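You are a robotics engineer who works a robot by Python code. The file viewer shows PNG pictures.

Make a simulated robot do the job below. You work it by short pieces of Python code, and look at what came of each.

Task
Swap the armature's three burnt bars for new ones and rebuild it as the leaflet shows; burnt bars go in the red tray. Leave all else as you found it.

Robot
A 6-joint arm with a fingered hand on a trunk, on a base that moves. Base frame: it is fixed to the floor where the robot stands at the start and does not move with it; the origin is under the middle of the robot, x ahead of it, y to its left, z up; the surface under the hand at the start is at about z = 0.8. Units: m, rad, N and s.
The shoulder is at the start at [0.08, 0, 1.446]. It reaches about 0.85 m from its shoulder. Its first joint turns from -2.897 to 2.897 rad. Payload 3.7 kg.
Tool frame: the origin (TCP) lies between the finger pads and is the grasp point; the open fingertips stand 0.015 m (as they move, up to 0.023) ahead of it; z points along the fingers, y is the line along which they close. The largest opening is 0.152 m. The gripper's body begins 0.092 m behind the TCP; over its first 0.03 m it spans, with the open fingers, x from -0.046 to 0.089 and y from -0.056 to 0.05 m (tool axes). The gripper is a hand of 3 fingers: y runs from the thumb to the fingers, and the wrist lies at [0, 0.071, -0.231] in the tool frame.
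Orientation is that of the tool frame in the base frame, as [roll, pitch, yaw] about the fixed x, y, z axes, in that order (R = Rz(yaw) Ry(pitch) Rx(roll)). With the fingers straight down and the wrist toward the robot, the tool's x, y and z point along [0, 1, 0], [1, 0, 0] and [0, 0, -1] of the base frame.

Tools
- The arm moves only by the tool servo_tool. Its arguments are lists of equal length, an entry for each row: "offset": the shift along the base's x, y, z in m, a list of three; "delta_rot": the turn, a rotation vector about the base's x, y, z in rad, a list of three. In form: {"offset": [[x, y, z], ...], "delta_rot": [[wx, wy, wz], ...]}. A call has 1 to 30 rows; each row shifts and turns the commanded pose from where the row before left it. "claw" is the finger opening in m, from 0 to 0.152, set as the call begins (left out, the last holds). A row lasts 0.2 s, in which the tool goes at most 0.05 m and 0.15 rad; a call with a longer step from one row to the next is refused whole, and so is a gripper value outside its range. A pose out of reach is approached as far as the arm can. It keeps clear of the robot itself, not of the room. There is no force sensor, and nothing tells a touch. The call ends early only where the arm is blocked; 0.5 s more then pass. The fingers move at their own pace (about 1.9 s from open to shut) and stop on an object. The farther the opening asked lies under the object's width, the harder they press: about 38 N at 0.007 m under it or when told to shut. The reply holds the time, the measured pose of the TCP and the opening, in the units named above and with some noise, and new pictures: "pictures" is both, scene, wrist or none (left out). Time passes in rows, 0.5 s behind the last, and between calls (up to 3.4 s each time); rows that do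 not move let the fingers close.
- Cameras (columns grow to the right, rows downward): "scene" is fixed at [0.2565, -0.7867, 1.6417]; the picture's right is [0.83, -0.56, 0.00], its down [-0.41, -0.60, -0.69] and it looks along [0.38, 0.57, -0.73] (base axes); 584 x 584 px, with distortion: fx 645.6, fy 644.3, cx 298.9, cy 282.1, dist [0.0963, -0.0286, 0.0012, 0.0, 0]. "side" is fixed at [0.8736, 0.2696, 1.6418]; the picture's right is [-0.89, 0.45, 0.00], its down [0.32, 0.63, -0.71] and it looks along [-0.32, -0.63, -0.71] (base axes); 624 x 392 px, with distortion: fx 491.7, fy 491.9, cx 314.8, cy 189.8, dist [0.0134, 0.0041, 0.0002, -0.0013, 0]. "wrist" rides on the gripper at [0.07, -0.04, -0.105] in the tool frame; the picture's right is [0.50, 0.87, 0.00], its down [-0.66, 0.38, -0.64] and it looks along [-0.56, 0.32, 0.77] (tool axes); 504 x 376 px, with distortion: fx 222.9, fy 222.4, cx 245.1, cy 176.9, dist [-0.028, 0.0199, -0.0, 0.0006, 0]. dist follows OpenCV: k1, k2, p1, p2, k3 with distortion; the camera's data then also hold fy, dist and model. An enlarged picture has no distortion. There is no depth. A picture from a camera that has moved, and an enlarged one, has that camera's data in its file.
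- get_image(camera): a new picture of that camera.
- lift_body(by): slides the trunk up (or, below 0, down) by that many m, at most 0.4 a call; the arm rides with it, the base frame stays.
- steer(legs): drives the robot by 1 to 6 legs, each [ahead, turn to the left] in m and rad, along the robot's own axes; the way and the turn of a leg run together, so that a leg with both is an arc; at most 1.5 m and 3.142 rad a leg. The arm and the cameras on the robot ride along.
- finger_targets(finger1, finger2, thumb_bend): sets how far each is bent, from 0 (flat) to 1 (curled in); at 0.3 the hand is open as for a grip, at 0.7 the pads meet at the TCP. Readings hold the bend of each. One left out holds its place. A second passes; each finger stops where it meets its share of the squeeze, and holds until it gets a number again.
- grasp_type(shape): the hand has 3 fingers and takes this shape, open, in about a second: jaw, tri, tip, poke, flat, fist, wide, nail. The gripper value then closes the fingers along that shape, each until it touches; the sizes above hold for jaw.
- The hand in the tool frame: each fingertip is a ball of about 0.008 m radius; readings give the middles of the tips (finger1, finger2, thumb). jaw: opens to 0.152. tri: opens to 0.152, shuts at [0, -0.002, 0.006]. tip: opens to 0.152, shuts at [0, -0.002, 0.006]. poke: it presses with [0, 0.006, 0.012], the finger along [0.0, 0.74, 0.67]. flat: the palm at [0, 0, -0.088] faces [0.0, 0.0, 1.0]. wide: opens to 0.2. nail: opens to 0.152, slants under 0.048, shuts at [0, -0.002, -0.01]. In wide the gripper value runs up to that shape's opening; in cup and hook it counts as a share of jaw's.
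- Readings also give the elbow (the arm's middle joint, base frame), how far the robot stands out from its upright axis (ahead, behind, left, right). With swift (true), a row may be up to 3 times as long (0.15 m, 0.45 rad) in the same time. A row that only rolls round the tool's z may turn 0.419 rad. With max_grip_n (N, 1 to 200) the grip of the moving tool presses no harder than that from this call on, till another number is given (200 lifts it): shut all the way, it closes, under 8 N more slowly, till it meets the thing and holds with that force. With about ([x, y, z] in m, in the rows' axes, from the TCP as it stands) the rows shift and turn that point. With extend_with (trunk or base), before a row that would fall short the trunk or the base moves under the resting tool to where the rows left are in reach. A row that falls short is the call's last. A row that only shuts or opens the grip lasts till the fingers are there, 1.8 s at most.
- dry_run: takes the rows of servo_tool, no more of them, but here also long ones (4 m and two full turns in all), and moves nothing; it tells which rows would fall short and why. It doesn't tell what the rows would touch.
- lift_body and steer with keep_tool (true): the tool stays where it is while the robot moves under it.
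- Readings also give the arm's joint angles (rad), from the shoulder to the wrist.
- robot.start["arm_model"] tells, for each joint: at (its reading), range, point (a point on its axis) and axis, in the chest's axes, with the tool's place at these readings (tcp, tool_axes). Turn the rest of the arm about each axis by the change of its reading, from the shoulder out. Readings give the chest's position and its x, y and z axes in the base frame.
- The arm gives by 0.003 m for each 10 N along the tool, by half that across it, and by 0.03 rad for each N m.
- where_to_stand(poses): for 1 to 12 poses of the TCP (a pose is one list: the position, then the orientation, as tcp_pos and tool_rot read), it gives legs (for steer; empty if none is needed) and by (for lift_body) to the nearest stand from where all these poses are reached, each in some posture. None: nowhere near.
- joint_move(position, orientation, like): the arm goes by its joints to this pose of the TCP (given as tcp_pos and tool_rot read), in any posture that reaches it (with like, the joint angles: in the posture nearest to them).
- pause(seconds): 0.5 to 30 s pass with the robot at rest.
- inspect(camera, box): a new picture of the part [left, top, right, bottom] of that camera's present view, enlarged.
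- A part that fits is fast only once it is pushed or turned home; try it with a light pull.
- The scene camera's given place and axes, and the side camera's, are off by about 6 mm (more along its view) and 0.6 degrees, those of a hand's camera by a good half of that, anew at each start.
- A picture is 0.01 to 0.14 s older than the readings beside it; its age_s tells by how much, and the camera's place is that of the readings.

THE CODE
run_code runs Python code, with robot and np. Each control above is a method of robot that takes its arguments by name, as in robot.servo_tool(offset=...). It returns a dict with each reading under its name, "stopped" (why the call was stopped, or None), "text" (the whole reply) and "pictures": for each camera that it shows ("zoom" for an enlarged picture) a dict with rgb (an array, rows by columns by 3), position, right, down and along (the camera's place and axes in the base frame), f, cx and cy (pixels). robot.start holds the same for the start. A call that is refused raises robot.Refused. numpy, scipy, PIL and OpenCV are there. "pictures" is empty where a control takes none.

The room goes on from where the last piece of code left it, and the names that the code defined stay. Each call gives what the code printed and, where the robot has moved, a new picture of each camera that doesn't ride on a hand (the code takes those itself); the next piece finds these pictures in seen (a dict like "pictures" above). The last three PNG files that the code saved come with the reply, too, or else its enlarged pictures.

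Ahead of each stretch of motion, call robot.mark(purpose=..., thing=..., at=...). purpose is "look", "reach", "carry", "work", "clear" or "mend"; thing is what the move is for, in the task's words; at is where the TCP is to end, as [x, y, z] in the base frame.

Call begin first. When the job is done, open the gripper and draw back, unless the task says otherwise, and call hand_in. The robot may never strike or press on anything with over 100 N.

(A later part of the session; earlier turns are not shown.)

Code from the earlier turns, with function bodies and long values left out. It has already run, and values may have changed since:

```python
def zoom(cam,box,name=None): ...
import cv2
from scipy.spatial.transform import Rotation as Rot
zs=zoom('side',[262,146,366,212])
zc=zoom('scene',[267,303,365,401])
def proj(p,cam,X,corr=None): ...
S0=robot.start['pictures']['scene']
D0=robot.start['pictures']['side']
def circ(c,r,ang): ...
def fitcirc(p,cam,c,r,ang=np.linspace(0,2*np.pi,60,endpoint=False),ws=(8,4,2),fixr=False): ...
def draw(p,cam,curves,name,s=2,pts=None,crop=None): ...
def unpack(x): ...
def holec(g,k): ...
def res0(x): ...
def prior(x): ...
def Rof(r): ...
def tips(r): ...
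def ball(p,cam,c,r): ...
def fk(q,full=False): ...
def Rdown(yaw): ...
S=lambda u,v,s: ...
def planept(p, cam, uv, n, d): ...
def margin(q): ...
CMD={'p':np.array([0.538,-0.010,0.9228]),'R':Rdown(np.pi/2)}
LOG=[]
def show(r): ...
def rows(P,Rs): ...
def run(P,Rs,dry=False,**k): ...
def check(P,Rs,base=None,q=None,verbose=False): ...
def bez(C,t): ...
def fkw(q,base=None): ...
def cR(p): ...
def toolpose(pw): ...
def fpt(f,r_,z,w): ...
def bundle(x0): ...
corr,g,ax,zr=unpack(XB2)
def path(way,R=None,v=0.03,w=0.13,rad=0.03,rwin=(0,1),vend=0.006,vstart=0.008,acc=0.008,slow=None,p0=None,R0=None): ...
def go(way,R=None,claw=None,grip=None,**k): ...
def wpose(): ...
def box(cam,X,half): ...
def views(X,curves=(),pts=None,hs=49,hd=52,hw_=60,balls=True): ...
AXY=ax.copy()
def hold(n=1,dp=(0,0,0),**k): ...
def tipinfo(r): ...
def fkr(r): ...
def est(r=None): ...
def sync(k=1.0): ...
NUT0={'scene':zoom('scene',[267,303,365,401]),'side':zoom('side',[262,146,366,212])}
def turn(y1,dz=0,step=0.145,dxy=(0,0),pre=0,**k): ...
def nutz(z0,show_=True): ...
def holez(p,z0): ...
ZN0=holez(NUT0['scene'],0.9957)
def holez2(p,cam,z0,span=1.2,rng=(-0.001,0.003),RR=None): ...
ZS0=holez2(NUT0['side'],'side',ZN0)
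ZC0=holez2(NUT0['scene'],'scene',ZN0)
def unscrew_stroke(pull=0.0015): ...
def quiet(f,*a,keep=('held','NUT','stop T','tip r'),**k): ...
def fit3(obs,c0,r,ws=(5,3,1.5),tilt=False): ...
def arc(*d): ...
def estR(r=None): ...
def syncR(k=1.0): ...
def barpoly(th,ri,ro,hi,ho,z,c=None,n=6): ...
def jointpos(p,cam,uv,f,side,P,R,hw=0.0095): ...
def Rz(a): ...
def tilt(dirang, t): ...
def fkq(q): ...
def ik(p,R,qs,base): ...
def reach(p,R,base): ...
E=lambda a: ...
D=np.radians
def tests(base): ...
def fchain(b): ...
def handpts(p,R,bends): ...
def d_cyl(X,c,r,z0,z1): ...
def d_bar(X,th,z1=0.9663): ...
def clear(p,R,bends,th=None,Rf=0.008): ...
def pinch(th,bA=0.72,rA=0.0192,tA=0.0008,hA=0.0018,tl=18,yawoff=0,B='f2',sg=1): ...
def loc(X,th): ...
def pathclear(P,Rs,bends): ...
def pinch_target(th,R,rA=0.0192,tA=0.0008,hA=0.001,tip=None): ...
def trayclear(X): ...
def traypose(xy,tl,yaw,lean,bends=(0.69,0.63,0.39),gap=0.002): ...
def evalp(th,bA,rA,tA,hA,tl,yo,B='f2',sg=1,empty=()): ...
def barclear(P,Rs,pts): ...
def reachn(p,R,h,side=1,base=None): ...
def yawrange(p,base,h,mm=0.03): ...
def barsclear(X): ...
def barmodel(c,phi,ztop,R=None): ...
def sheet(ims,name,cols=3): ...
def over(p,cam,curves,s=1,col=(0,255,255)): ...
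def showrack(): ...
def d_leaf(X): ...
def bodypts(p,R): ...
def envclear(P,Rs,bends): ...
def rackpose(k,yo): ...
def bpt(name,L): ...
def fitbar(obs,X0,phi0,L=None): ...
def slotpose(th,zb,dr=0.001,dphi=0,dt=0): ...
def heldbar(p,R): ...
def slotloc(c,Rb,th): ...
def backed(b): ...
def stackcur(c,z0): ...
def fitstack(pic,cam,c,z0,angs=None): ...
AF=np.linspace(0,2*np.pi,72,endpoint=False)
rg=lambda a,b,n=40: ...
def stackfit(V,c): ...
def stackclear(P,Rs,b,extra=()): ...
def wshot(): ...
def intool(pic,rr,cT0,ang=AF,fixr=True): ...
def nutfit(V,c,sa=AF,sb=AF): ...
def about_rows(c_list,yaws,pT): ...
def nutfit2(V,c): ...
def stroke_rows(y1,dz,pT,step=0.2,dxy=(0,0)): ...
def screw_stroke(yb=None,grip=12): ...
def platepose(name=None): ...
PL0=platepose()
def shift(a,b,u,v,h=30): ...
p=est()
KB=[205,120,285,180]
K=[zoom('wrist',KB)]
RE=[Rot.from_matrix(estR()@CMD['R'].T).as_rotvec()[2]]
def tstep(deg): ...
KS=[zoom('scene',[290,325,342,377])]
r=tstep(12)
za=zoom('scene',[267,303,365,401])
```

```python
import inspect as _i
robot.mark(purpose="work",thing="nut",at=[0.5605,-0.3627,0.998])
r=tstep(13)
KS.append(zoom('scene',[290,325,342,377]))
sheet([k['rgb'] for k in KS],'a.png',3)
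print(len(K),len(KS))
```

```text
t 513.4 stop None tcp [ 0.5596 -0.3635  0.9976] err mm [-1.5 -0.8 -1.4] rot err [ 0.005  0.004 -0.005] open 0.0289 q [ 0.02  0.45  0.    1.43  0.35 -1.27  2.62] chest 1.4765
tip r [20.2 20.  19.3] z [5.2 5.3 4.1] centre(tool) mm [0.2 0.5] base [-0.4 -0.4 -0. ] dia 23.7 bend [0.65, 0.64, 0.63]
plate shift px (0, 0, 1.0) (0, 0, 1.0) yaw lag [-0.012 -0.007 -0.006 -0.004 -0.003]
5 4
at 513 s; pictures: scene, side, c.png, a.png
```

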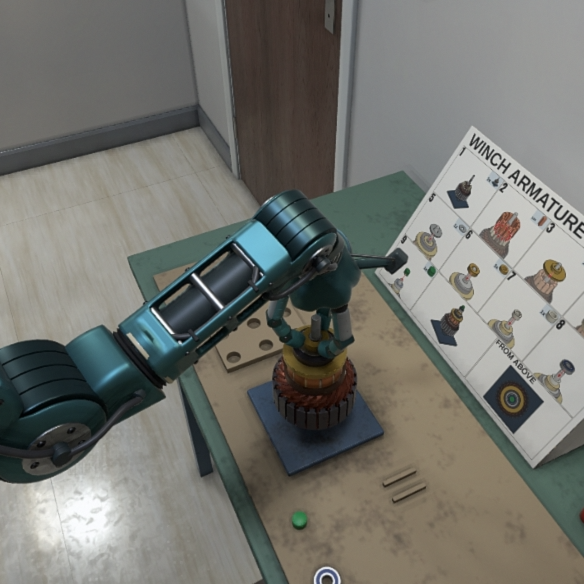

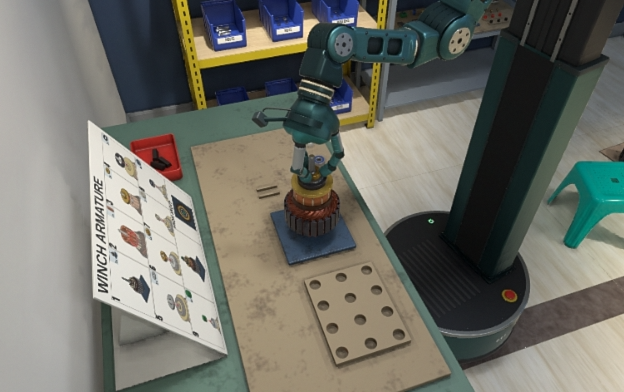

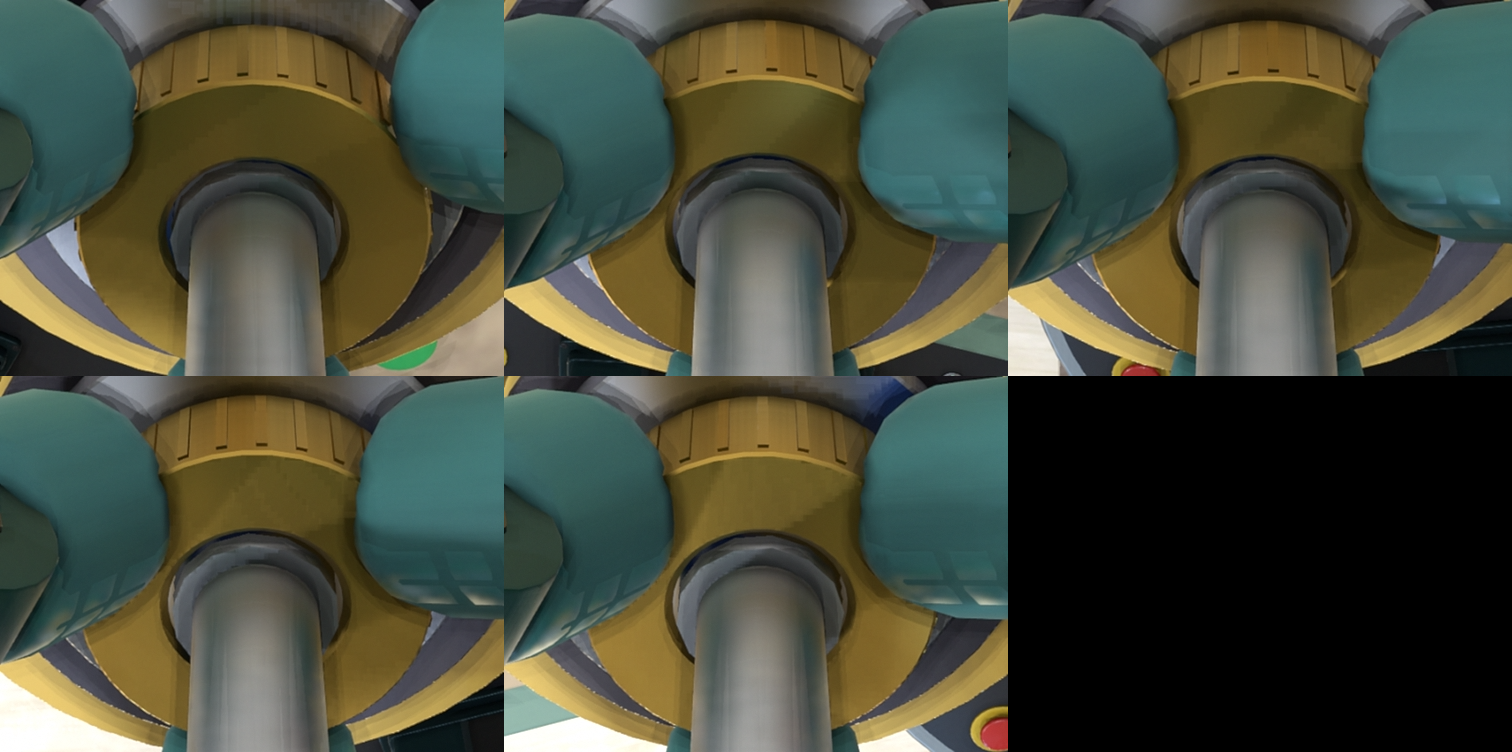

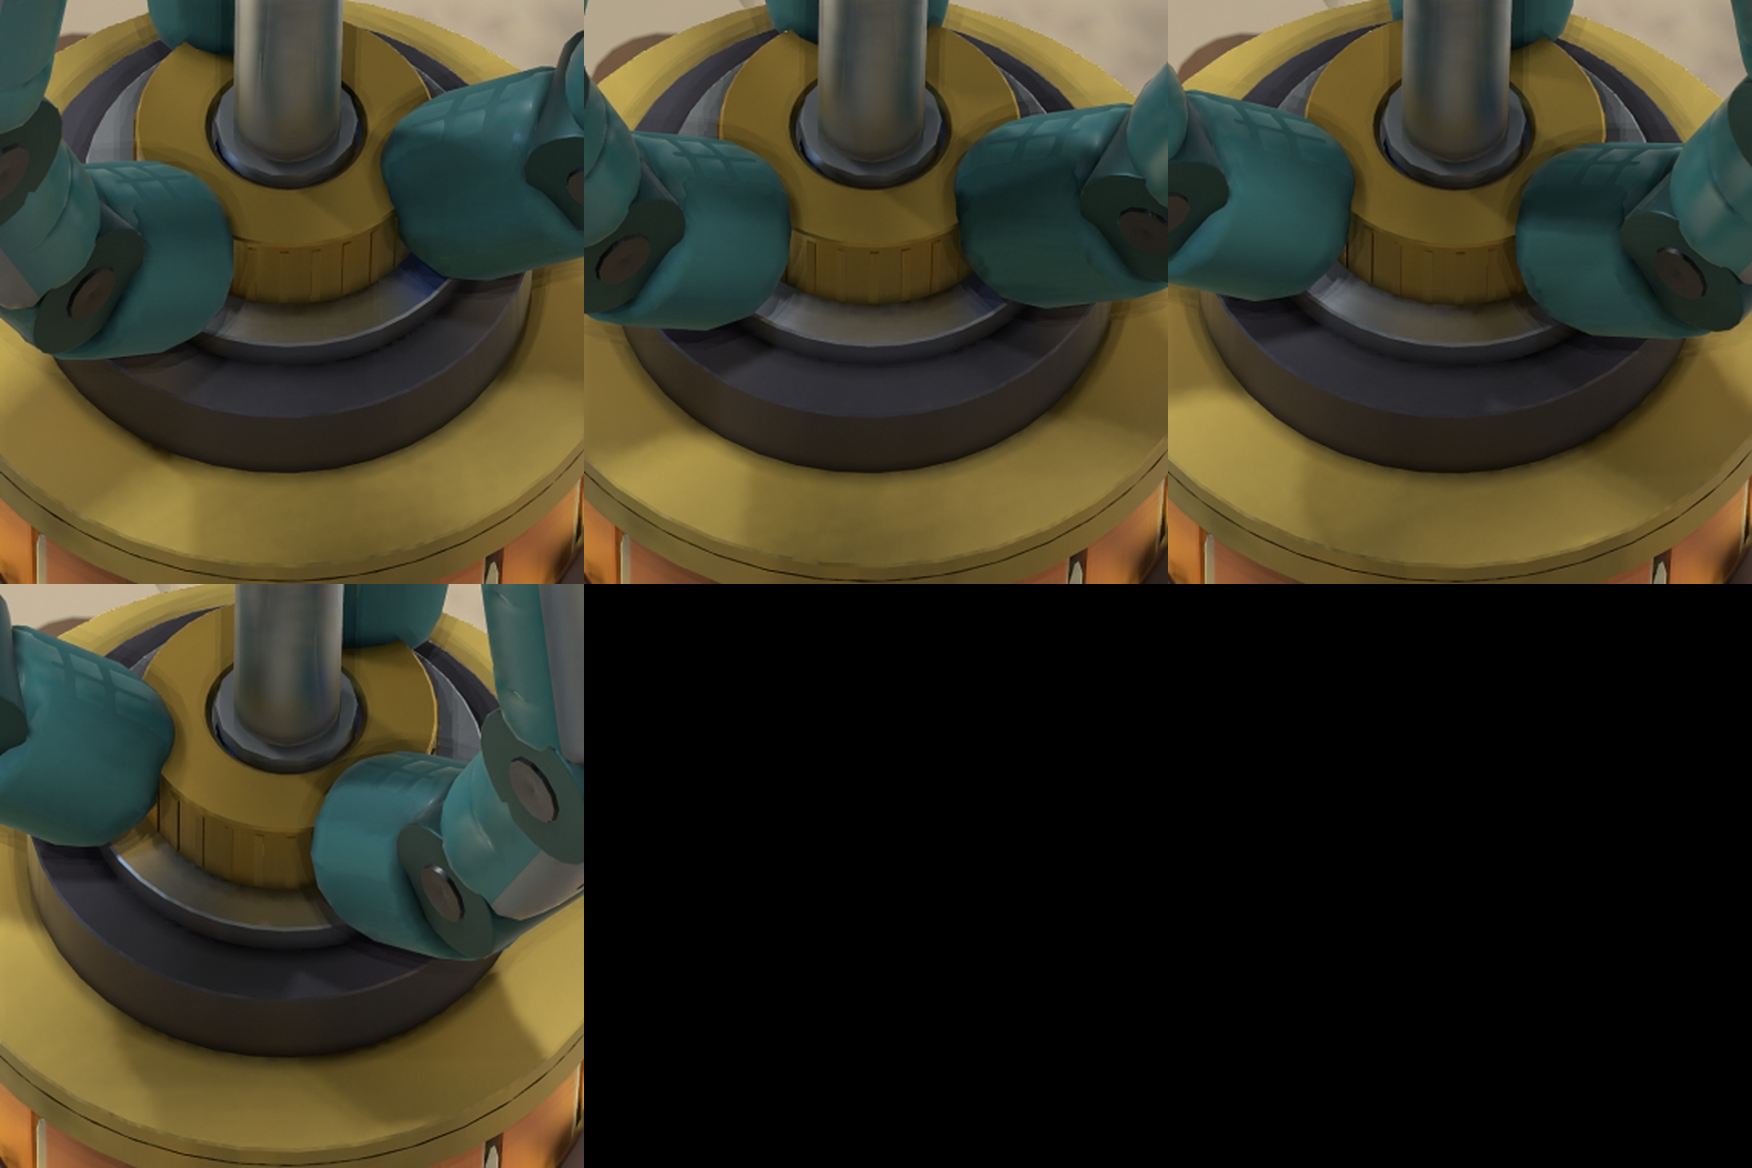

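```python
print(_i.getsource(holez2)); print(ZC0,ZS0,ZN0)
for p,n in((zc,'zc'),(zs,'zs')): print(n,p['rgb'].shape,p['f'],p['cx'],p['cy'])
print(type(NUT0), NUT0.keys() if isinstance(NUT0,dict) else len(NUT0))
for k in KS: print(holez2(k,'scene',0.9957))
print(LOG[-40:] if len(LOG)<0 else len(LOG))
```

```text
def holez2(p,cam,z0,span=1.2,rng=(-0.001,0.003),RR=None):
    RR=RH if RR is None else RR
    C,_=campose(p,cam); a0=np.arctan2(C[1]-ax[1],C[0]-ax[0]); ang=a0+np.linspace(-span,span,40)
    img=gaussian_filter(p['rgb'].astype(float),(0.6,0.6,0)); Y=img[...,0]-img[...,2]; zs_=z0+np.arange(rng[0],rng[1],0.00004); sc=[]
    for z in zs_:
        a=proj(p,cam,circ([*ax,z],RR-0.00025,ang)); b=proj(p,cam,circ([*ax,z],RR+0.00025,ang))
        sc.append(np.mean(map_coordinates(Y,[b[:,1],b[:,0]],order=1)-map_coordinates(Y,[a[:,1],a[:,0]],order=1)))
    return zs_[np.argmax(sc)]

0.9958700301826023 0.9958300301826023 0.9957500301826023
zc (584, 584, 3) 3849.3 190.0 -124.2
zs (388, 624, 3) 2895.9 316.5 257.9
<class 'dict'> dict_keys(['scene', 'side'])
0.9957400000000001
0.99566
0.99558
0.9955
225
at 513 s; pictures: none, as the robot has not moved
```

```python
r=tstep(16)
KS.append(zoom('scene',[290,325,342,377]))
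print([round(holez2(k,'scene',0.9957,rng=(-0.0015,0.002)),5) for k in KS])
sheet([k['rgb'] for k in KS[-2:]],'a.png',2)
```

```text
t 515.0 stop None tcp [ 0.5596 -0.3634  0.9977] err mm [-1.5 -0.7 -1.3] rot err [0.001 0.005 0.005] open 0.0289 q [-0.03  0.43  0.    1.46  0.14 -1.21  2.93] chest 1.4765
tip r [20.2 20.  19.3] z [5.2 5.3 4.1] centre(tool) mm [0.2 0.5] base [-0.5 -0.3  0. ] dia 23.7 bend [0.65, 0.64, 0.63]
plate shift px (0, 0, 1.0) (0, 0, 1.0) yaw lag [-0.012 -0.007 -0.006 -0.004 -0.003  0.004]
[np.float64(0.99572), np.float64(0.99564), np.float64(0.99556), np.float64(0.99552), np.float64(0.99544)]
at 515 s; pictures: scene, side, c.png, a.png
```

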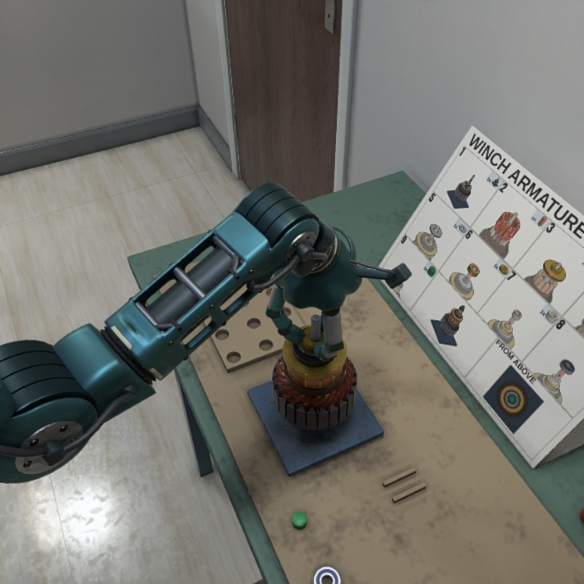

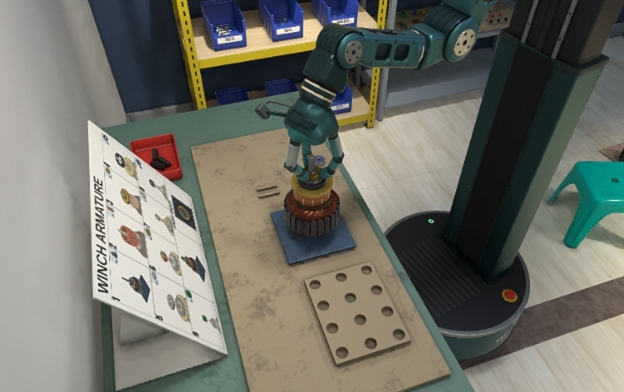

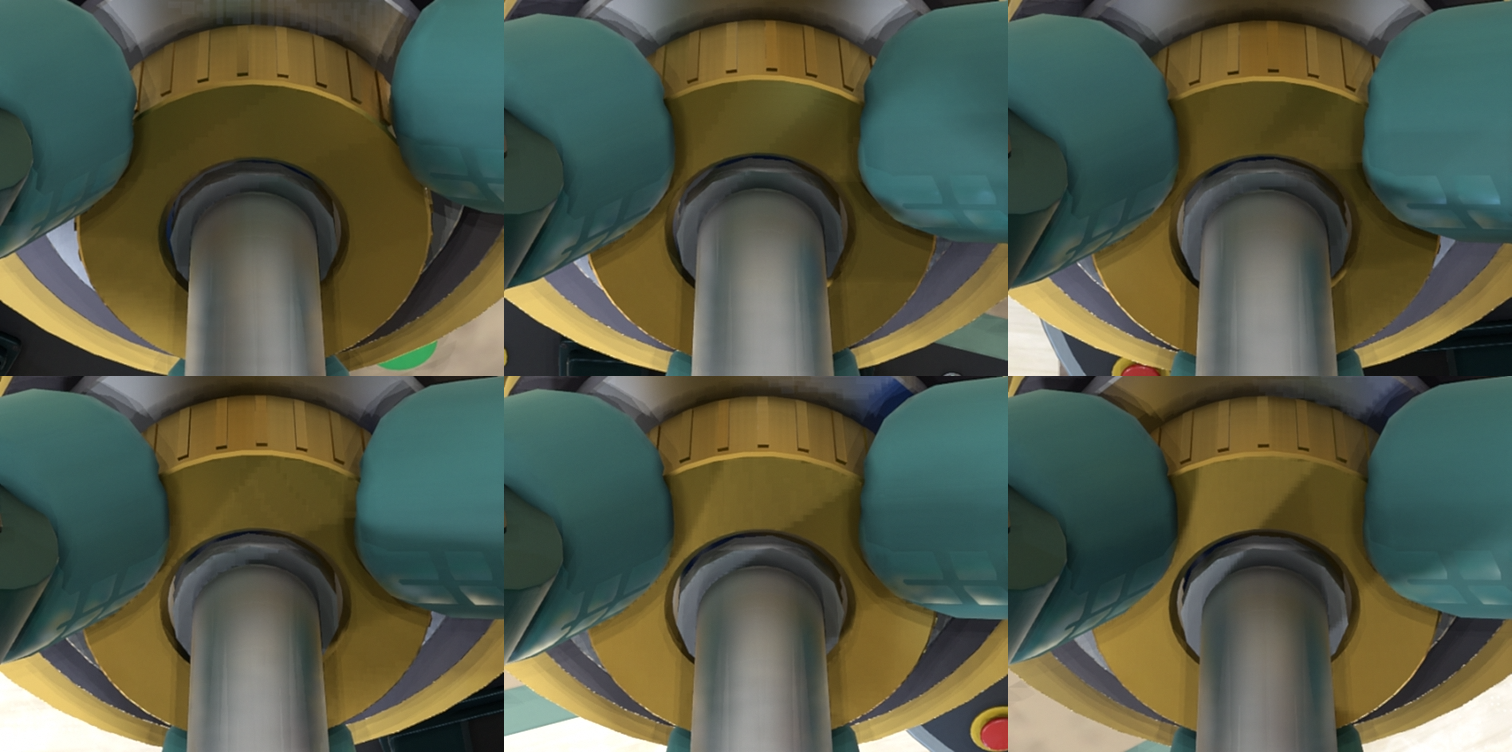

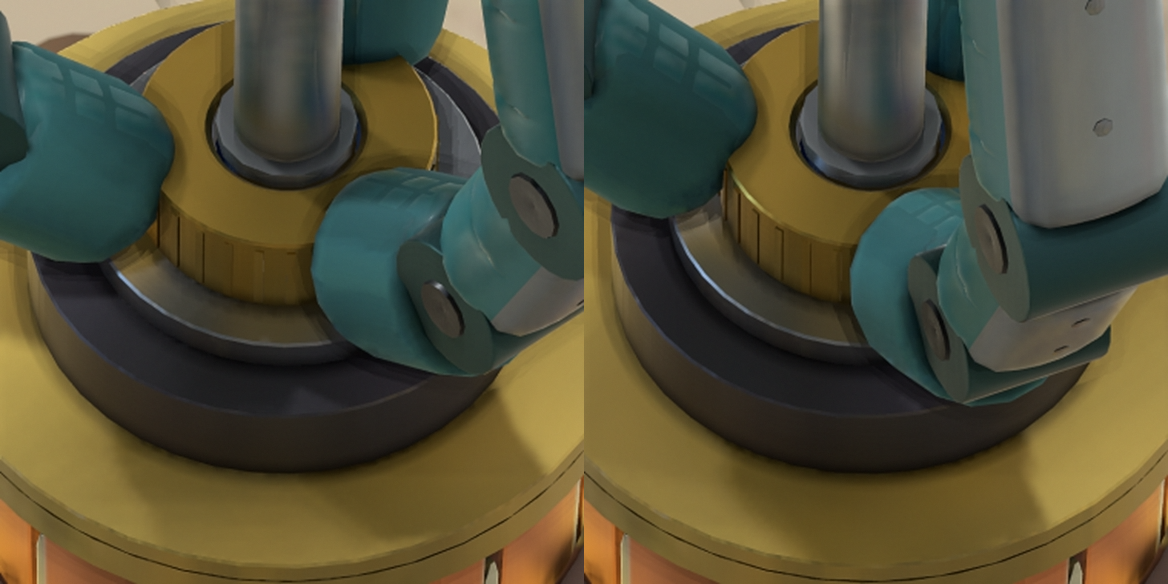

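```python
from PIL import Image
def warp_to(src,dst,cam,X=None):
    # same camera centre -> homography between two enlarged pictures
    def KR(p):
        Rm=np.array([p['right'],p['down'],p['along']]); Km=np.array([[p['f'],0,p['cx']],[0,p['f'],p['cy']],[0,0,1]]); return Km@Rm
    Hm=KR(dst)@np.linalg.inv(KR(src)); h,w=dst['rgb'].shape[:2]
    return cv2.warpPerspective(src['rgb'],Hm,(w,h),flags=cv2.INTER_CUBIC)
import cv2
n0=NUT0['scene']; print(n0['f'],KS[-1]['f'],zc['f'])
a=warp_to(n0,KS[-1],'scene'); b=warp_to(zc,KS[-1],'scene')
sheet([b,a,KS[-2]['rgb'],KS[-1]['rgb']],'a.png',2)
s1=zoom('side',box('side',[*ax,0.99],26)); s0=warp_to(NUT0['side'],s1,'side'); s00=warp_to(zs,s1,'side')
sheet([s00,s0,s1['rgb']],'b.png',2)
```

```text
3849.3 7255.4 3849.3
at 515 s; pictures: a.png, b.png
```

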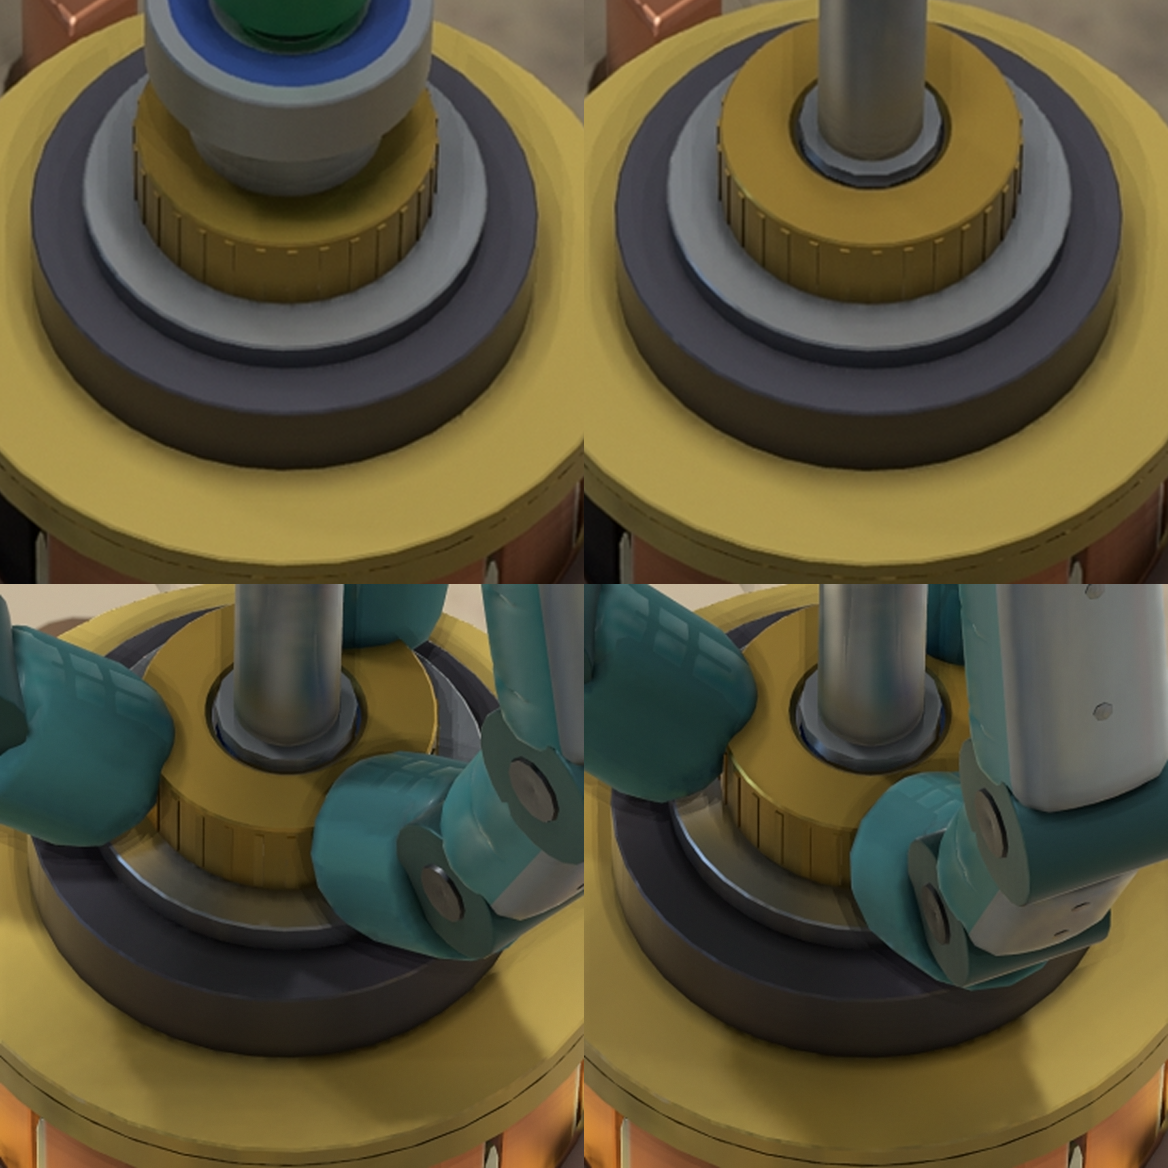

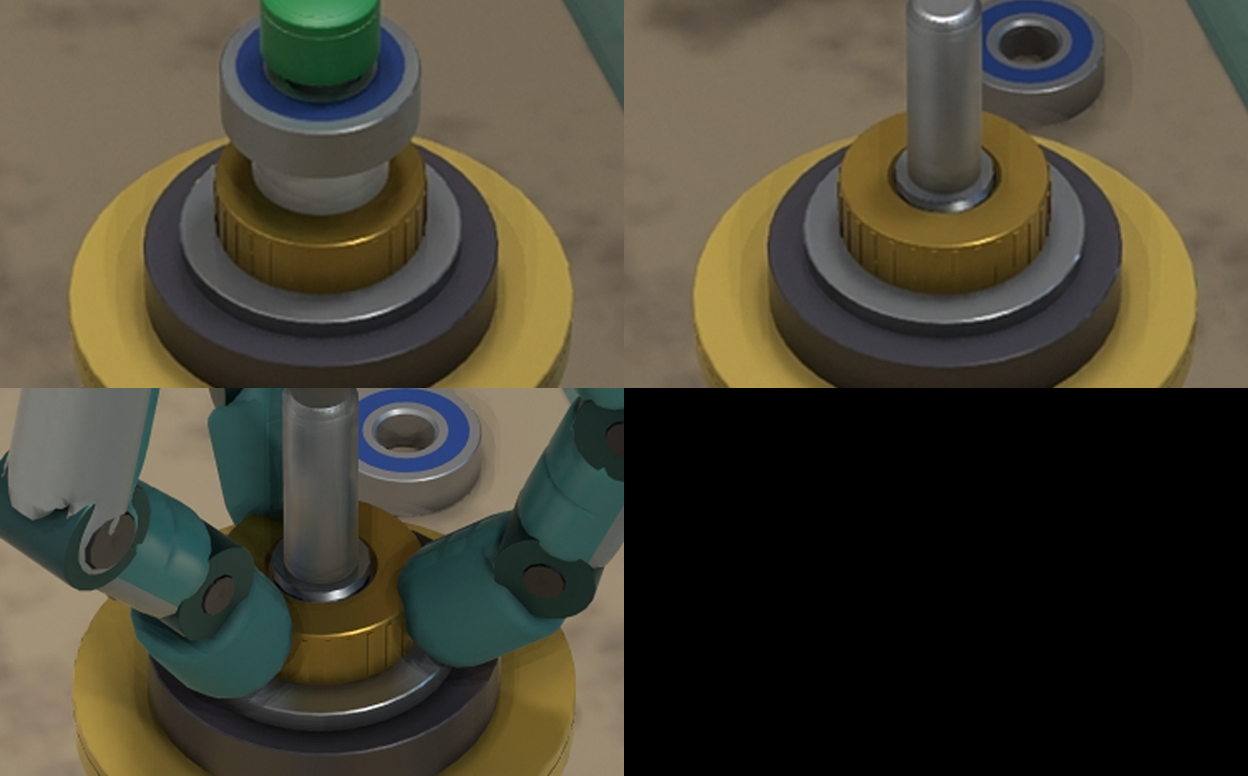

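```python
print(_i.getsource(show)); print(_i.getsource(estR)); 
print(type(LOG[-1]), len(LOG[-1]))
for e in LOG[-48:]:
    try:
        if isinstance(e,dict): r=e; print(r['clock'],np.round(r['tcp_pos'],4),np.round(np.degrees(r['tool_rot'][2]),2),r['opening'])
        else: print([ (np.round(x,4) if isinstance(x,np.ndarray) and x.ndim==1 else (np.round(np.degrees(Rot.from_matrix(x).as_euler('xyz')[2]),2) if isinstance(x,np.ndarray) else ((x['clock'],x['tcp_pos'],round(np.degrees(x['tool_rot'][2]),2),x['opening']) if isinstance(x,dict) else x))) for x in e])
    except Exception as ex: print(ex)
```

```text
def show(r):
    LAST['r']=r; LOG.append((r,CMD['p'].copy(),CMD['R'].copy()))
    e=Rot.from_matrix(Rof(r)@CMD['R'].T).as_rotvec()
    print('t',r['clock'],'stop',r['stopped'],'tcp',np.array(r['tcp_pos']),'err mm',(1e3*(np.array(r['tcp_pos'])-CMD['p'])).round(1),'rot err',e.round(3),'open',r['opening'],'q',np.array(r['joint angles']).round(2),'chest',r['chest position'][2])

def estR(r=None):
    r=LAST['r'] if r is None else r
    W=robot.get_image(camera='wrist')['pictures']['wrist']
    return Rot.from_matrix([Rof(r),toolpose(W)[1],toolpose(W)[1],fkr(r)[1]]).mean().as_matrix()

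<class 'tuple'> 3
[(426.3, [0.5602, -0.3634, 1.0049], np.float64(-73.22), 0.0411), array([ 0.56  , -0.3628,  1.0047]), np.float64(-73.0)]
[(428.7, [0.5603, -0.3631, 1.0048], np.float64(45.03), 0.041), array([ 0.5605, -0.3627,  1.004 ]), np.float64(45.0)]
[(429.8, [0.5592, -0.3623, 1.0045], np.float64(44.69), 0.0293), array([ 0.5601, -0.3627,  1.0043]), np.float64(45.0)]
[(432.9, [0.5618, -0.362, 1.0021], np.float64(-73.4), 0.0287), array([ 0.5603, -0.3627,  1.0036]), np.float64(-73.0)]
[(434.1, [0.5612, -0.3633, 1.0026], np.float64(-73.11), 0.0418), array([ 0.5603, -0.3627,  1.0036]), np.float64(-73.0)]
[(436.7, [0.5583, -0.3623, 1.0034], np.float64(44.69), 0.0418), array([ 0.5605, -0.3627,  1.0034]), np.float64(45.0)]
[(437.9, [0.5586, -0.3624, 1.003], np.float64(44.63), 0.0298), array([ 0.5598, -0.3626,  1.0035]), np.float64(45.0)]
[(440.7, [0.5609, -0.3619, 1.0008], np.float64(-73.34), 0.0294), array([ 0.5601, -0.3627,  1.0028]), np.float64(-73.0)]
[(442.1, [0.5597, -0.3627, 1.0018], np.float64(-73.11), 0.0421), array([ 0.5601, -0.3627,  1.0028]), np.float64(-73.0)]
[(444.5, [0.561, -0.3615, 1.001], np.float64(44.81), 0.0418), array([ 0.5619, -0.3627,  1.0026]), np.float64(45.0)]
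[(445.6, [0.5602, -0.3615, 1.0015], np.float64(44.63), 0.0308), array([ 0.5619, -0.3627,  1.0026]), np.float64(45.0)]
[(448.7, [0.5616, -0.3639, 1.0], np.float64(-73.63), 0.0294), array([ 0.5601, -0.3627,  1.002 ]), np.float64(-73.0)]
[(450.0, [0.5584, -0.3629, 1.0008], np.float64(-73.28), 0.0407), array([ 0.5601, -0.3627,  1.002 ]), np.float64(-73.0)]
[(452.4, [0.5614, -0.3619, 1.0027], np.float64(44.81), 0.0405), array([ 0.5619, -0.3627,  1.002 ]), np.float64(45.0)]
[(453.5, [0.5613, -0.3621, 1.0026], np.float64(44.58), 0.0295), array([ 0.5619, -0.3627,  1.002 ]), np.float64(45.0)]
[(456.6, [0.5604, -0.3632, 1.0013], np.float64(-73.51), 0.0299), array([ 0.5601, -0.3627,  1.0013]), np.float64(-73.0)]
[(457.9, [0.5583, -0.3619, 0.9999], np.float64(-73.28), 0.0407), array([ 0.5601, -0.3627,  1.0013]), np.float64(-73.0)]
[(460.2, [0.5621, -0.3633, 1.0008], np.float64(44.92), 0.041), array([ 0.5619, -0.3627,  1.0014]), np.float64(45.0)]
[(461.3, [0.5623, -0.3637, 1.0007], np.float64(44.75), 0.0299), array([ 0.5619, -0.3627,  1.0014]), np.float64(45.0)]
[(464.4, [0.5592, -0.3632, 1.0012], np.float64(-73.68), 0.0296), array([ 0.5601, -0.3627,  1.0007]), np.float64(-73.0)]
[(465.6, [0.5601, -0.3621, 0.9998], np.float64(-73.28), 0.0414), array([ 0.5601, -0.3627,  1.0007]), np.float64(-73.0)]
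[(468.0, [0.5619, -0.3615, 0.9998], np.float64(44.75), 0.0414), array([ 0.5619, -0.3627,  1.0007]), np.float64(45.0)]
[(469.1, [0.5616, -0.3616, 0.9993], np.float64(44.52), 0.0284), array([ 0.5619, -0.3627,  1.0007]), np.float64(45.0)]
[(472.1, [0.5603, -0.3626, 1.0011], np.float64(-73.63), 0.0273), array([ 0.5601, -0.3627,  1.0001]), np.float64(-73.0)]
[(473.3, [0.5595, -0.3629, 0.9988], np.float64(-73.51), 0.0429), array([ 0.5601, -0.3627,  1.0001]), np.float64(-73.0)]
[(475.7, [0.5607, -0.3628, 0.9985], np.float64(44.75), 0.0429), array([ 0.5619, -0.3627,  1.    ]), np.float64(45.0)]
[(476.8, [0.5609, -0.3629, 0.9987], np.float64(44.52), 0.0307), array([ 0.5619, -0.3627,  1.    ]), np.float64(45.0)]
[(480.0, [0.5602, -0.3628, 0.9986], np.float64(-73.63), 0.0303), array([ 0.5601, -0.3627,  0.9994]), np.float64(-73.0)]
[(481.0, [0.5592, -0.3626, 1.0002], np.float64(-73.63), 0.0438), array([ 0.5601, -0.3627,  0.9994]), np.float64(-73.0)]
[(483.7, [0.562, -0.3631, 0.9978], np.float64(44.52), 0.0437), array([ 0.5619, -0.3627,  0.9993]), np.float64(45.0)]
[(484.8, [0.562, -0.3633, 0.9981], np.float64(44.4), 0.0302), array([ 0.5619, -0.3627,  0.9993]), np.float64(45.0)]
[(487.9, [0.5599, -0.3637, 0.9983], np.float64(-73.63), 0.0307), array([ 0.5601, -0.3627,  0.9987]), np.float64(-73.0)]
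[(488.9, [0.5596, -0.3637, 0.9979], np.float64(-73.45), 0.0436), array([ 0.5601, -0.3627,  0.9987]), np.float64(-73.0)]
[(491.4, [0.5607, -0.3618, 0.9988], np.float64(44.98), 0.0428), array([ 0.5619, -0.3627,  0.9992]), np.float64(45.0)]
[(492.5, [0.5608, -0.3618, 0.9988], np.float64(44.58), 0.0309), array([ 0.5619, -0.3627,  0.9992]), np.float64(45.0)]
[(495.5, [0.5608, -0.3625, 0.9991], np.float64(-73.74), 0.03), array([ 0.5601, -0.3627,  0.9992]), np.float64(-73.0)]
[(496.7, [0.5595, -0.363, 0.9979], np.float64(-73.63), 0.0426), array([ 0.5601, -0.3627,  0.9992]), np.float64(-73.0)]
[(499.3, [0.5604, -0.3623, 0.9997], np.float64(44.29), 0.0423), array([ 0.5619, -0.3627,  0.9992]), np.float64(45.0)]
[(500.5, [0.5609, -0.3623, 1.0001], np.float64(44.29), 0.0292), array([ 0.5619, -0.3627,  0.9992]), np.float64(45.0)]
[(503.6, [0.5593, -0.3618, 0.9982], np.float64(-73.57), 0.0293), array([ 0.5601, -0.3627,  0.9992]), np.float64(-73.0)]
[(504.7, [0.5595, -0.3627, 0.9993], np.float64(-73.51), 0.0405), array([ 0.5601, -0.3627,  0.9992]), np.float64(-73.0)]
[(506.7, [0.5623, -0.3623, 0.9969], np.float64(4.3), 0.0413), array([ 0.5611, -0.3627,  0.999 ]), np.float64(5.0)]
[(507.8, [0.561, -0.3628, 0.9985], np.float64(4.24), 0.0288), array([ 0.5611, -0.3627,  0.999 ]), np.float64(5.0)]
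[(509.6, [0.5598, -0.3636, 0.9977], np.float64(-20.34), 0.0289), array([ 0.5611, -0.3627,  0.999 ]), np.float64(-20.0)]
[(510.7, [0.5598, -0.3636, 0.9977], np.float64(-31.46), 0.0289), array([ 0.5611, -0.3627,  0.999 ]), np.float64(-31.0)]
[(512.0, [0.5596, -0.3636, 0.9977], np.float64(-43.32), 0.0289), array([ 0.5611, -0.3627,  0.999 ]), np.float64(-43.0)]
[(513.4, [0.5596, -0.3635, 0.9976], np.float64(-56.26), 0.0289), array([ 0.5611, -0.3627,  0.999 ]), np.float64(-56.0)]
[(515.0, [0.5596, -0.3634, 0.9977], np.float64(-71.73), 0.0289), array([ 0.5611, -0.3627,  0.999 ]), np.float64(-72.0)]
at 515 s; pictures: none, as the robot has not moved
```

```python
PK={'cap':[0.455,-0.482,0.825],'bearing':[0.443,-0.561,0.8228],'sleeve':[0.432,-0.637,0.826]}
for k,v in PK.items(): print(k,proj(D0,'side',np.array(v)),proj(S0,'scene',np.array(v)))
z1=zoom('side',[285,125,365,195],'a.png')
z2=zoom('scene',[265,490,359,584],'b.png')
w=robot.get_image(camera='wrist')['pictures']['wrist']; draw(w,'wrist',[],'c.png',2.5,pts=np.array(list(PK.values())))
```

```text
cap [[328.8269 179.7733]] [[299.2121 517.9077]]
bearing [[318.2523 159.6917]] [[327.8557 579.2451]]
sleeve [[308.7349 140.4724]] [[360.152  645.4954]]
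at 515 s; pictures: a.png, b.png, c.png
```

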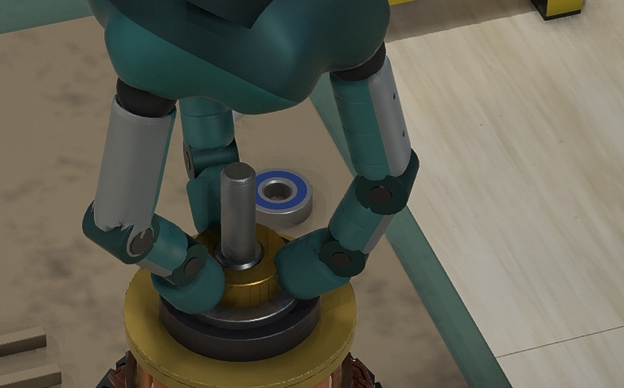

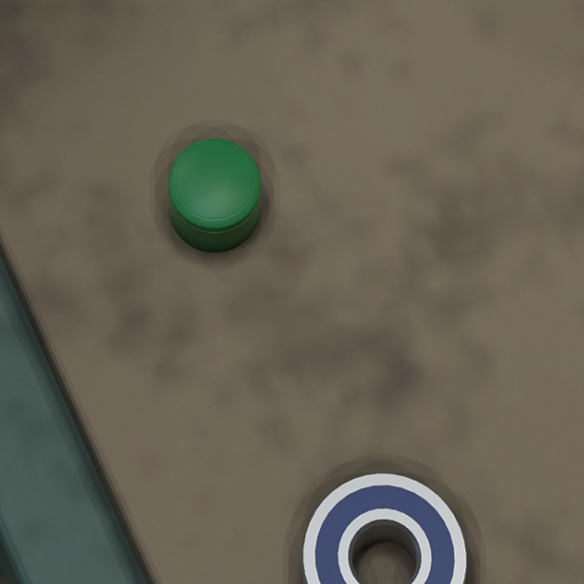

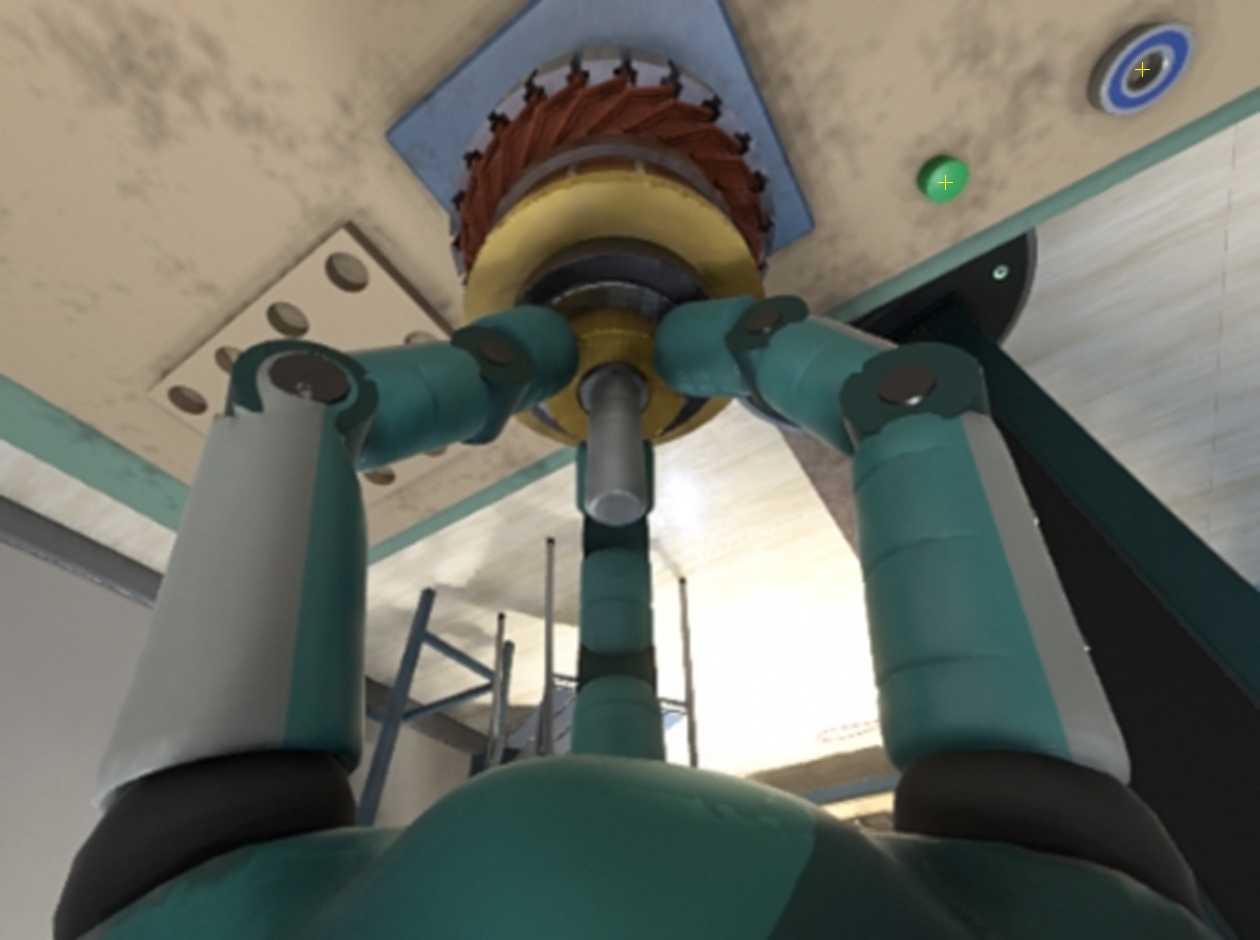

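```python
robot.mark(purpose="clear",thing="nut",at=[0.5605,-0.3627,1.06])
hold(2,max_grip_n=4); r=hold(1,claw=0.044); tipinfo(r)
KS.append(zoom('scene',[290,325,342,377]))
print([round(holez2(k,'scene',0.9957,rng=(-0.0015,0.002)),5) for k in KS])
sheet([k['rgb'] for k in KS[-2:]],'a.png',2)
Rs_=Rdown(D(-85))
P,Rs=path([[*ax,1.075],[0.432,-0.637,1.04],[0.432,-0.637,0.87]],Rs_,v=0.045,rad=[0.022,0.12],rwin=(0.15,0.8),slow=(0.04,0.02,0.02,0.02))
check(P,Rs); print(stackclear(P,Rs,0.6,extra=((0.017,0.9957),(0.006,1.033)))); pathclear(P,Rs,(0.6,)*3); print(np.round(P,3))
```

```text
t 515.9 stop None tcp [ 0.5607 -0.3627  0.9992] err mm [-0.4 -0.   0.2] rot err [-0.     0.001 -0.003] open 0.0283 q [-0.03  0.43  0.    1.46  0.14 -1.21  2.94] chest 1.4756
t 517.3 stop None tcp [ 0.5599 -0.3632  0.9984] err mm [-1.2 -0.5 -0.6] rot err [-0.001  0.001 -0.011] open 0.0452 q [-0.03  0.43  0.    1.46  0.13 -1.2   2.95] chest 1.4756
tip r [30.7 30.4 29.4] z [5.8 5.9 5.4] centre(tool) mm [0.2 0.8] base [-0.7 -0.4  0. ] dia 44.4 bend [0.58, 0.59, 0.58]
[np.float64(0.99572), np.float64(0.99564), np.float64(0.99556), np.float64(0.99552), np.float64(0.99544), np.float64(0.9956)]
rows 16 min margin 0.041 joint 7 row 2, max err 0.0000, min elbow 1.31 end q [ 0.7   0.21  0.    1.31  0.51 -1.01  2.28]
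4.9
{'f1 shaft': 13.3, 'f1 ring': 30.4, 'f2 shaft': 13.1, 'f2 ring': 30.4, 'th shaft': 13.9, 'th ring': 30.4, 'palm': -73.0}
[[ 0.561 -0.363  1.011]
 [ 0.561 -0.363  1.029]
 [ 0.561 -0.363  1.05 ]
 [ 0.556 -0.373  1.072]
 [ 0.541 -0.405  1.07 ]
 [ 0.523 -0.443  1.065]
 [ 0.504 -0.483  1.06 ]
 [ 0.486 -0.523  1.055]
 [ 0.467 -0.562  1.046]
 [ 0.451 -0.597  1.026]
 [ 0.439 -0.623  0.993]
 [ 0.433 -0.634  0.955]
 [ 0.432 -0.637  0.922]
 [ 0.432 -0.637  0.897]
 [ 0.432 -0.637  0.88 ]
 [ 0.432 -0.637  0.87 ]]
at 517 s; pictures: scene, side, a.png
```

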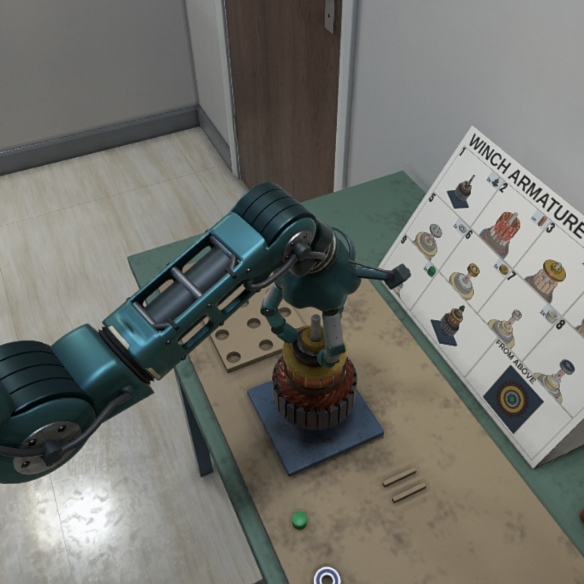

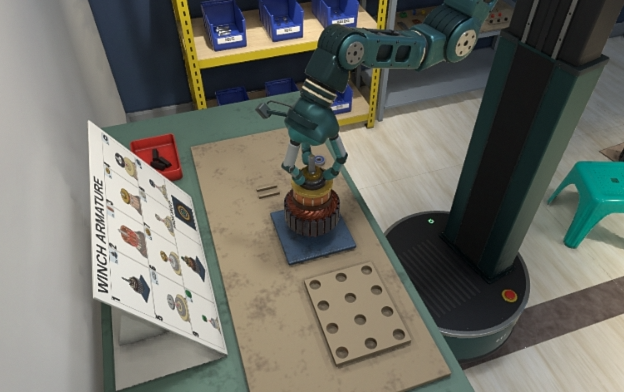

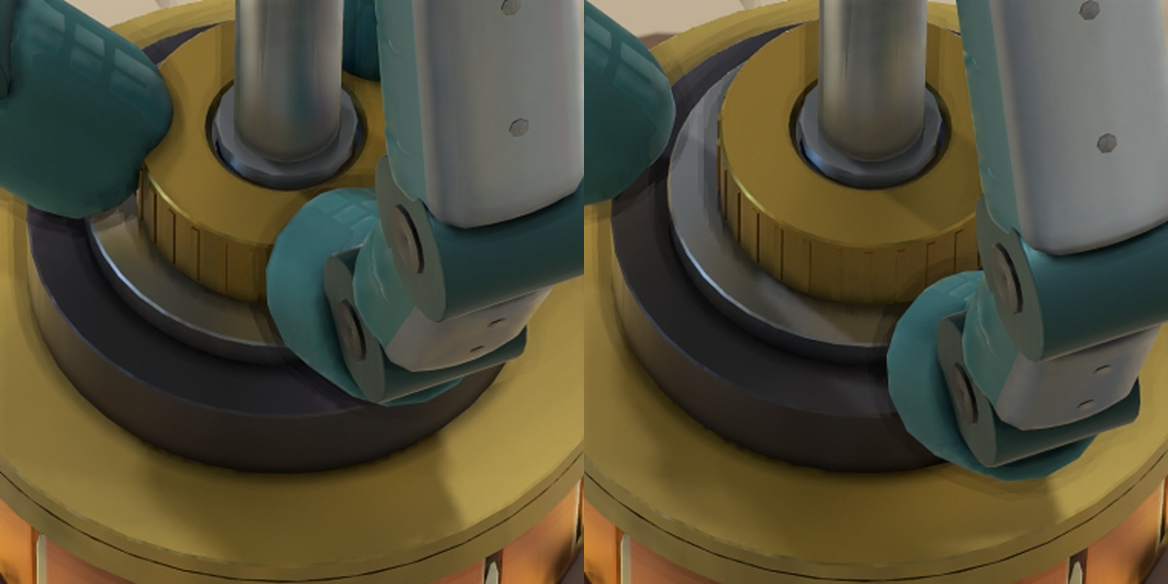

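```python
for e in LOG[:30]:
    r=e[0]; print(r['clock'],r['tcp_pos'],round(np.degrees(r['tool_rot'][2])),r['opening'],r['shape'],r['chest position'][2])
```

```text
4.8 [0.5094, -0.348, 1.0892] -45 0.039 jaw 1.4454
39.0 [0.5134, -0.366, 1.0898] -47 0.039 jaw 1.4452
40.6 [0.561, -0.3638, 1.0366] -60 0.039 jaw 1.4452
43.0 [0.5601, -0.3637, 1.0356] -60 0.0138 jaw 1.4451
45.3 [0.5615, -0.3629, 1.068] -60 0.0139 jaw 1.4452
48.8 [0.4503, -0.4854, 0.8292] -60 0.0144 jaw 1.4452
49.5 [0.4499, -0.4857, 0.8275] -60 0.0144 jaw 1.4452
52.0 [0.4505, -0.4852, 0.8277] -60 0.0465 jaw 1.4452
55.4 [0.5617, -0.3638, 1.0233] -60 0.0475 jaw 1.4452
56.7 [0.5615, -0.3638, 1.0233] -60 0.0283 jaw 1.4452
58.9 [0.5598, -0.3634, 1.059] -60 0.0027 jaw 1.4452
61.7 [0.5606, -0.3614, 1.0196] -60 0.0451 jaw 1.4452
63.2 [0.5609, -0.3611, 1.0196] -60 0.0273 jaw 1.4452
64.9 [0.5595, -0.3638, 1.0571] -60 0.0273 jaw 1.4452
68.5 [0.4396, -0.5607, 0.8262] -60 0.0271 jaw 1.4461
69.2 [0.4412, -0.5604, 0.8263] -60 0.0306 jaw 1.445
73.3 [0.5594, -0.3619, 1.0111] -60 0.039 jaw 1.445
74.6 [0.5591, -0.3621, 1.0115] -60 0.0178 jaw 1.445
79.7 [0.4308, -0.6362, 0.8282] -60 0.0179 jaw 1.4451
81.4 [0.4295, -0.6366, 0.8274] -60 0.053 jaw 1.4463
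82.5 [0.4306, -0.6359, 0.8584] -60 0.0453 jaw 1.4772
86.6 [0.5589, -0.3623, 0.9984] -72 0.0454 jaw 1.4772
87.7 [0.5622, -0.3625, 0.9991] -72 0.0255 jaw 1.4782
90.9 [0.5602, -0.3591, 0.9984] 24 0.0261 jaw 1.477
92.4 [0.5629, -0.3637, 0.9982] 24 0.0422 jaw 1.4771
95.8 [0.5603, -0.3637, 0.9981] -72 0.0416 jaw 1.4771
96.9 [0.5602, -0.3634, 0.9983] -72 0.0266 jaw 1.4771
99.5 [0.5606, -0.3631, 1.0] 24 0.0262 jaw 1.4768
100.7 [0.5603, -0.3631, 1.0007] 24 0.0427 jaw 1.477
102.9 [0.5631, -0.3629, 0.9969] -72 0.0427 jaw 1.477
at 517 s; pictures: none, as the robot has not moved
```

```python
envclear(P,Rs,(0.6,)*3)
robot.mark(purpose="reach",thing="grey sleeve",at=[0.432,-0.637,0.828])
P,Rs=path([[*ax,1.075],[0.432,-0.637,1.04],[0.432,-0.637,0.858]],Rs_,v=0.045,rad=[0.022,0.12],rwin=(0.15,0.8),slow=(0.04,0.02,0.02,0.02))
check(P,Rs)
r=run(P,Rs)
SL=np.array([0.432,-0.637,0.826])
V=views(SL,[circ(SL,0.011,AF)],hs=40,hd=26,hw_=50)
```

```text
{'leaf': 265, 'shaft body': 40, 'shaft fing': 12}
rows 16 min margin 0.041 joint 7 row 2, max err 0.0000, min elbow 1.25 end q [ 0.7   0.22  0.    1.25  0.53 -0.97  2.25]
t 520.9 stop None tcp [ 0.4314 -0.6371  0.8545] err mm [-0.6 -0.1 -3.5] rot err [-0.004 -0.001 -0.012] open 0.045 q [ 0.69  0.21  0.    1.25  0.52 -0.95  2.26] chest 1.4756
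at 521 s; pictures: scene, side, a.png, b.png, c.png
```

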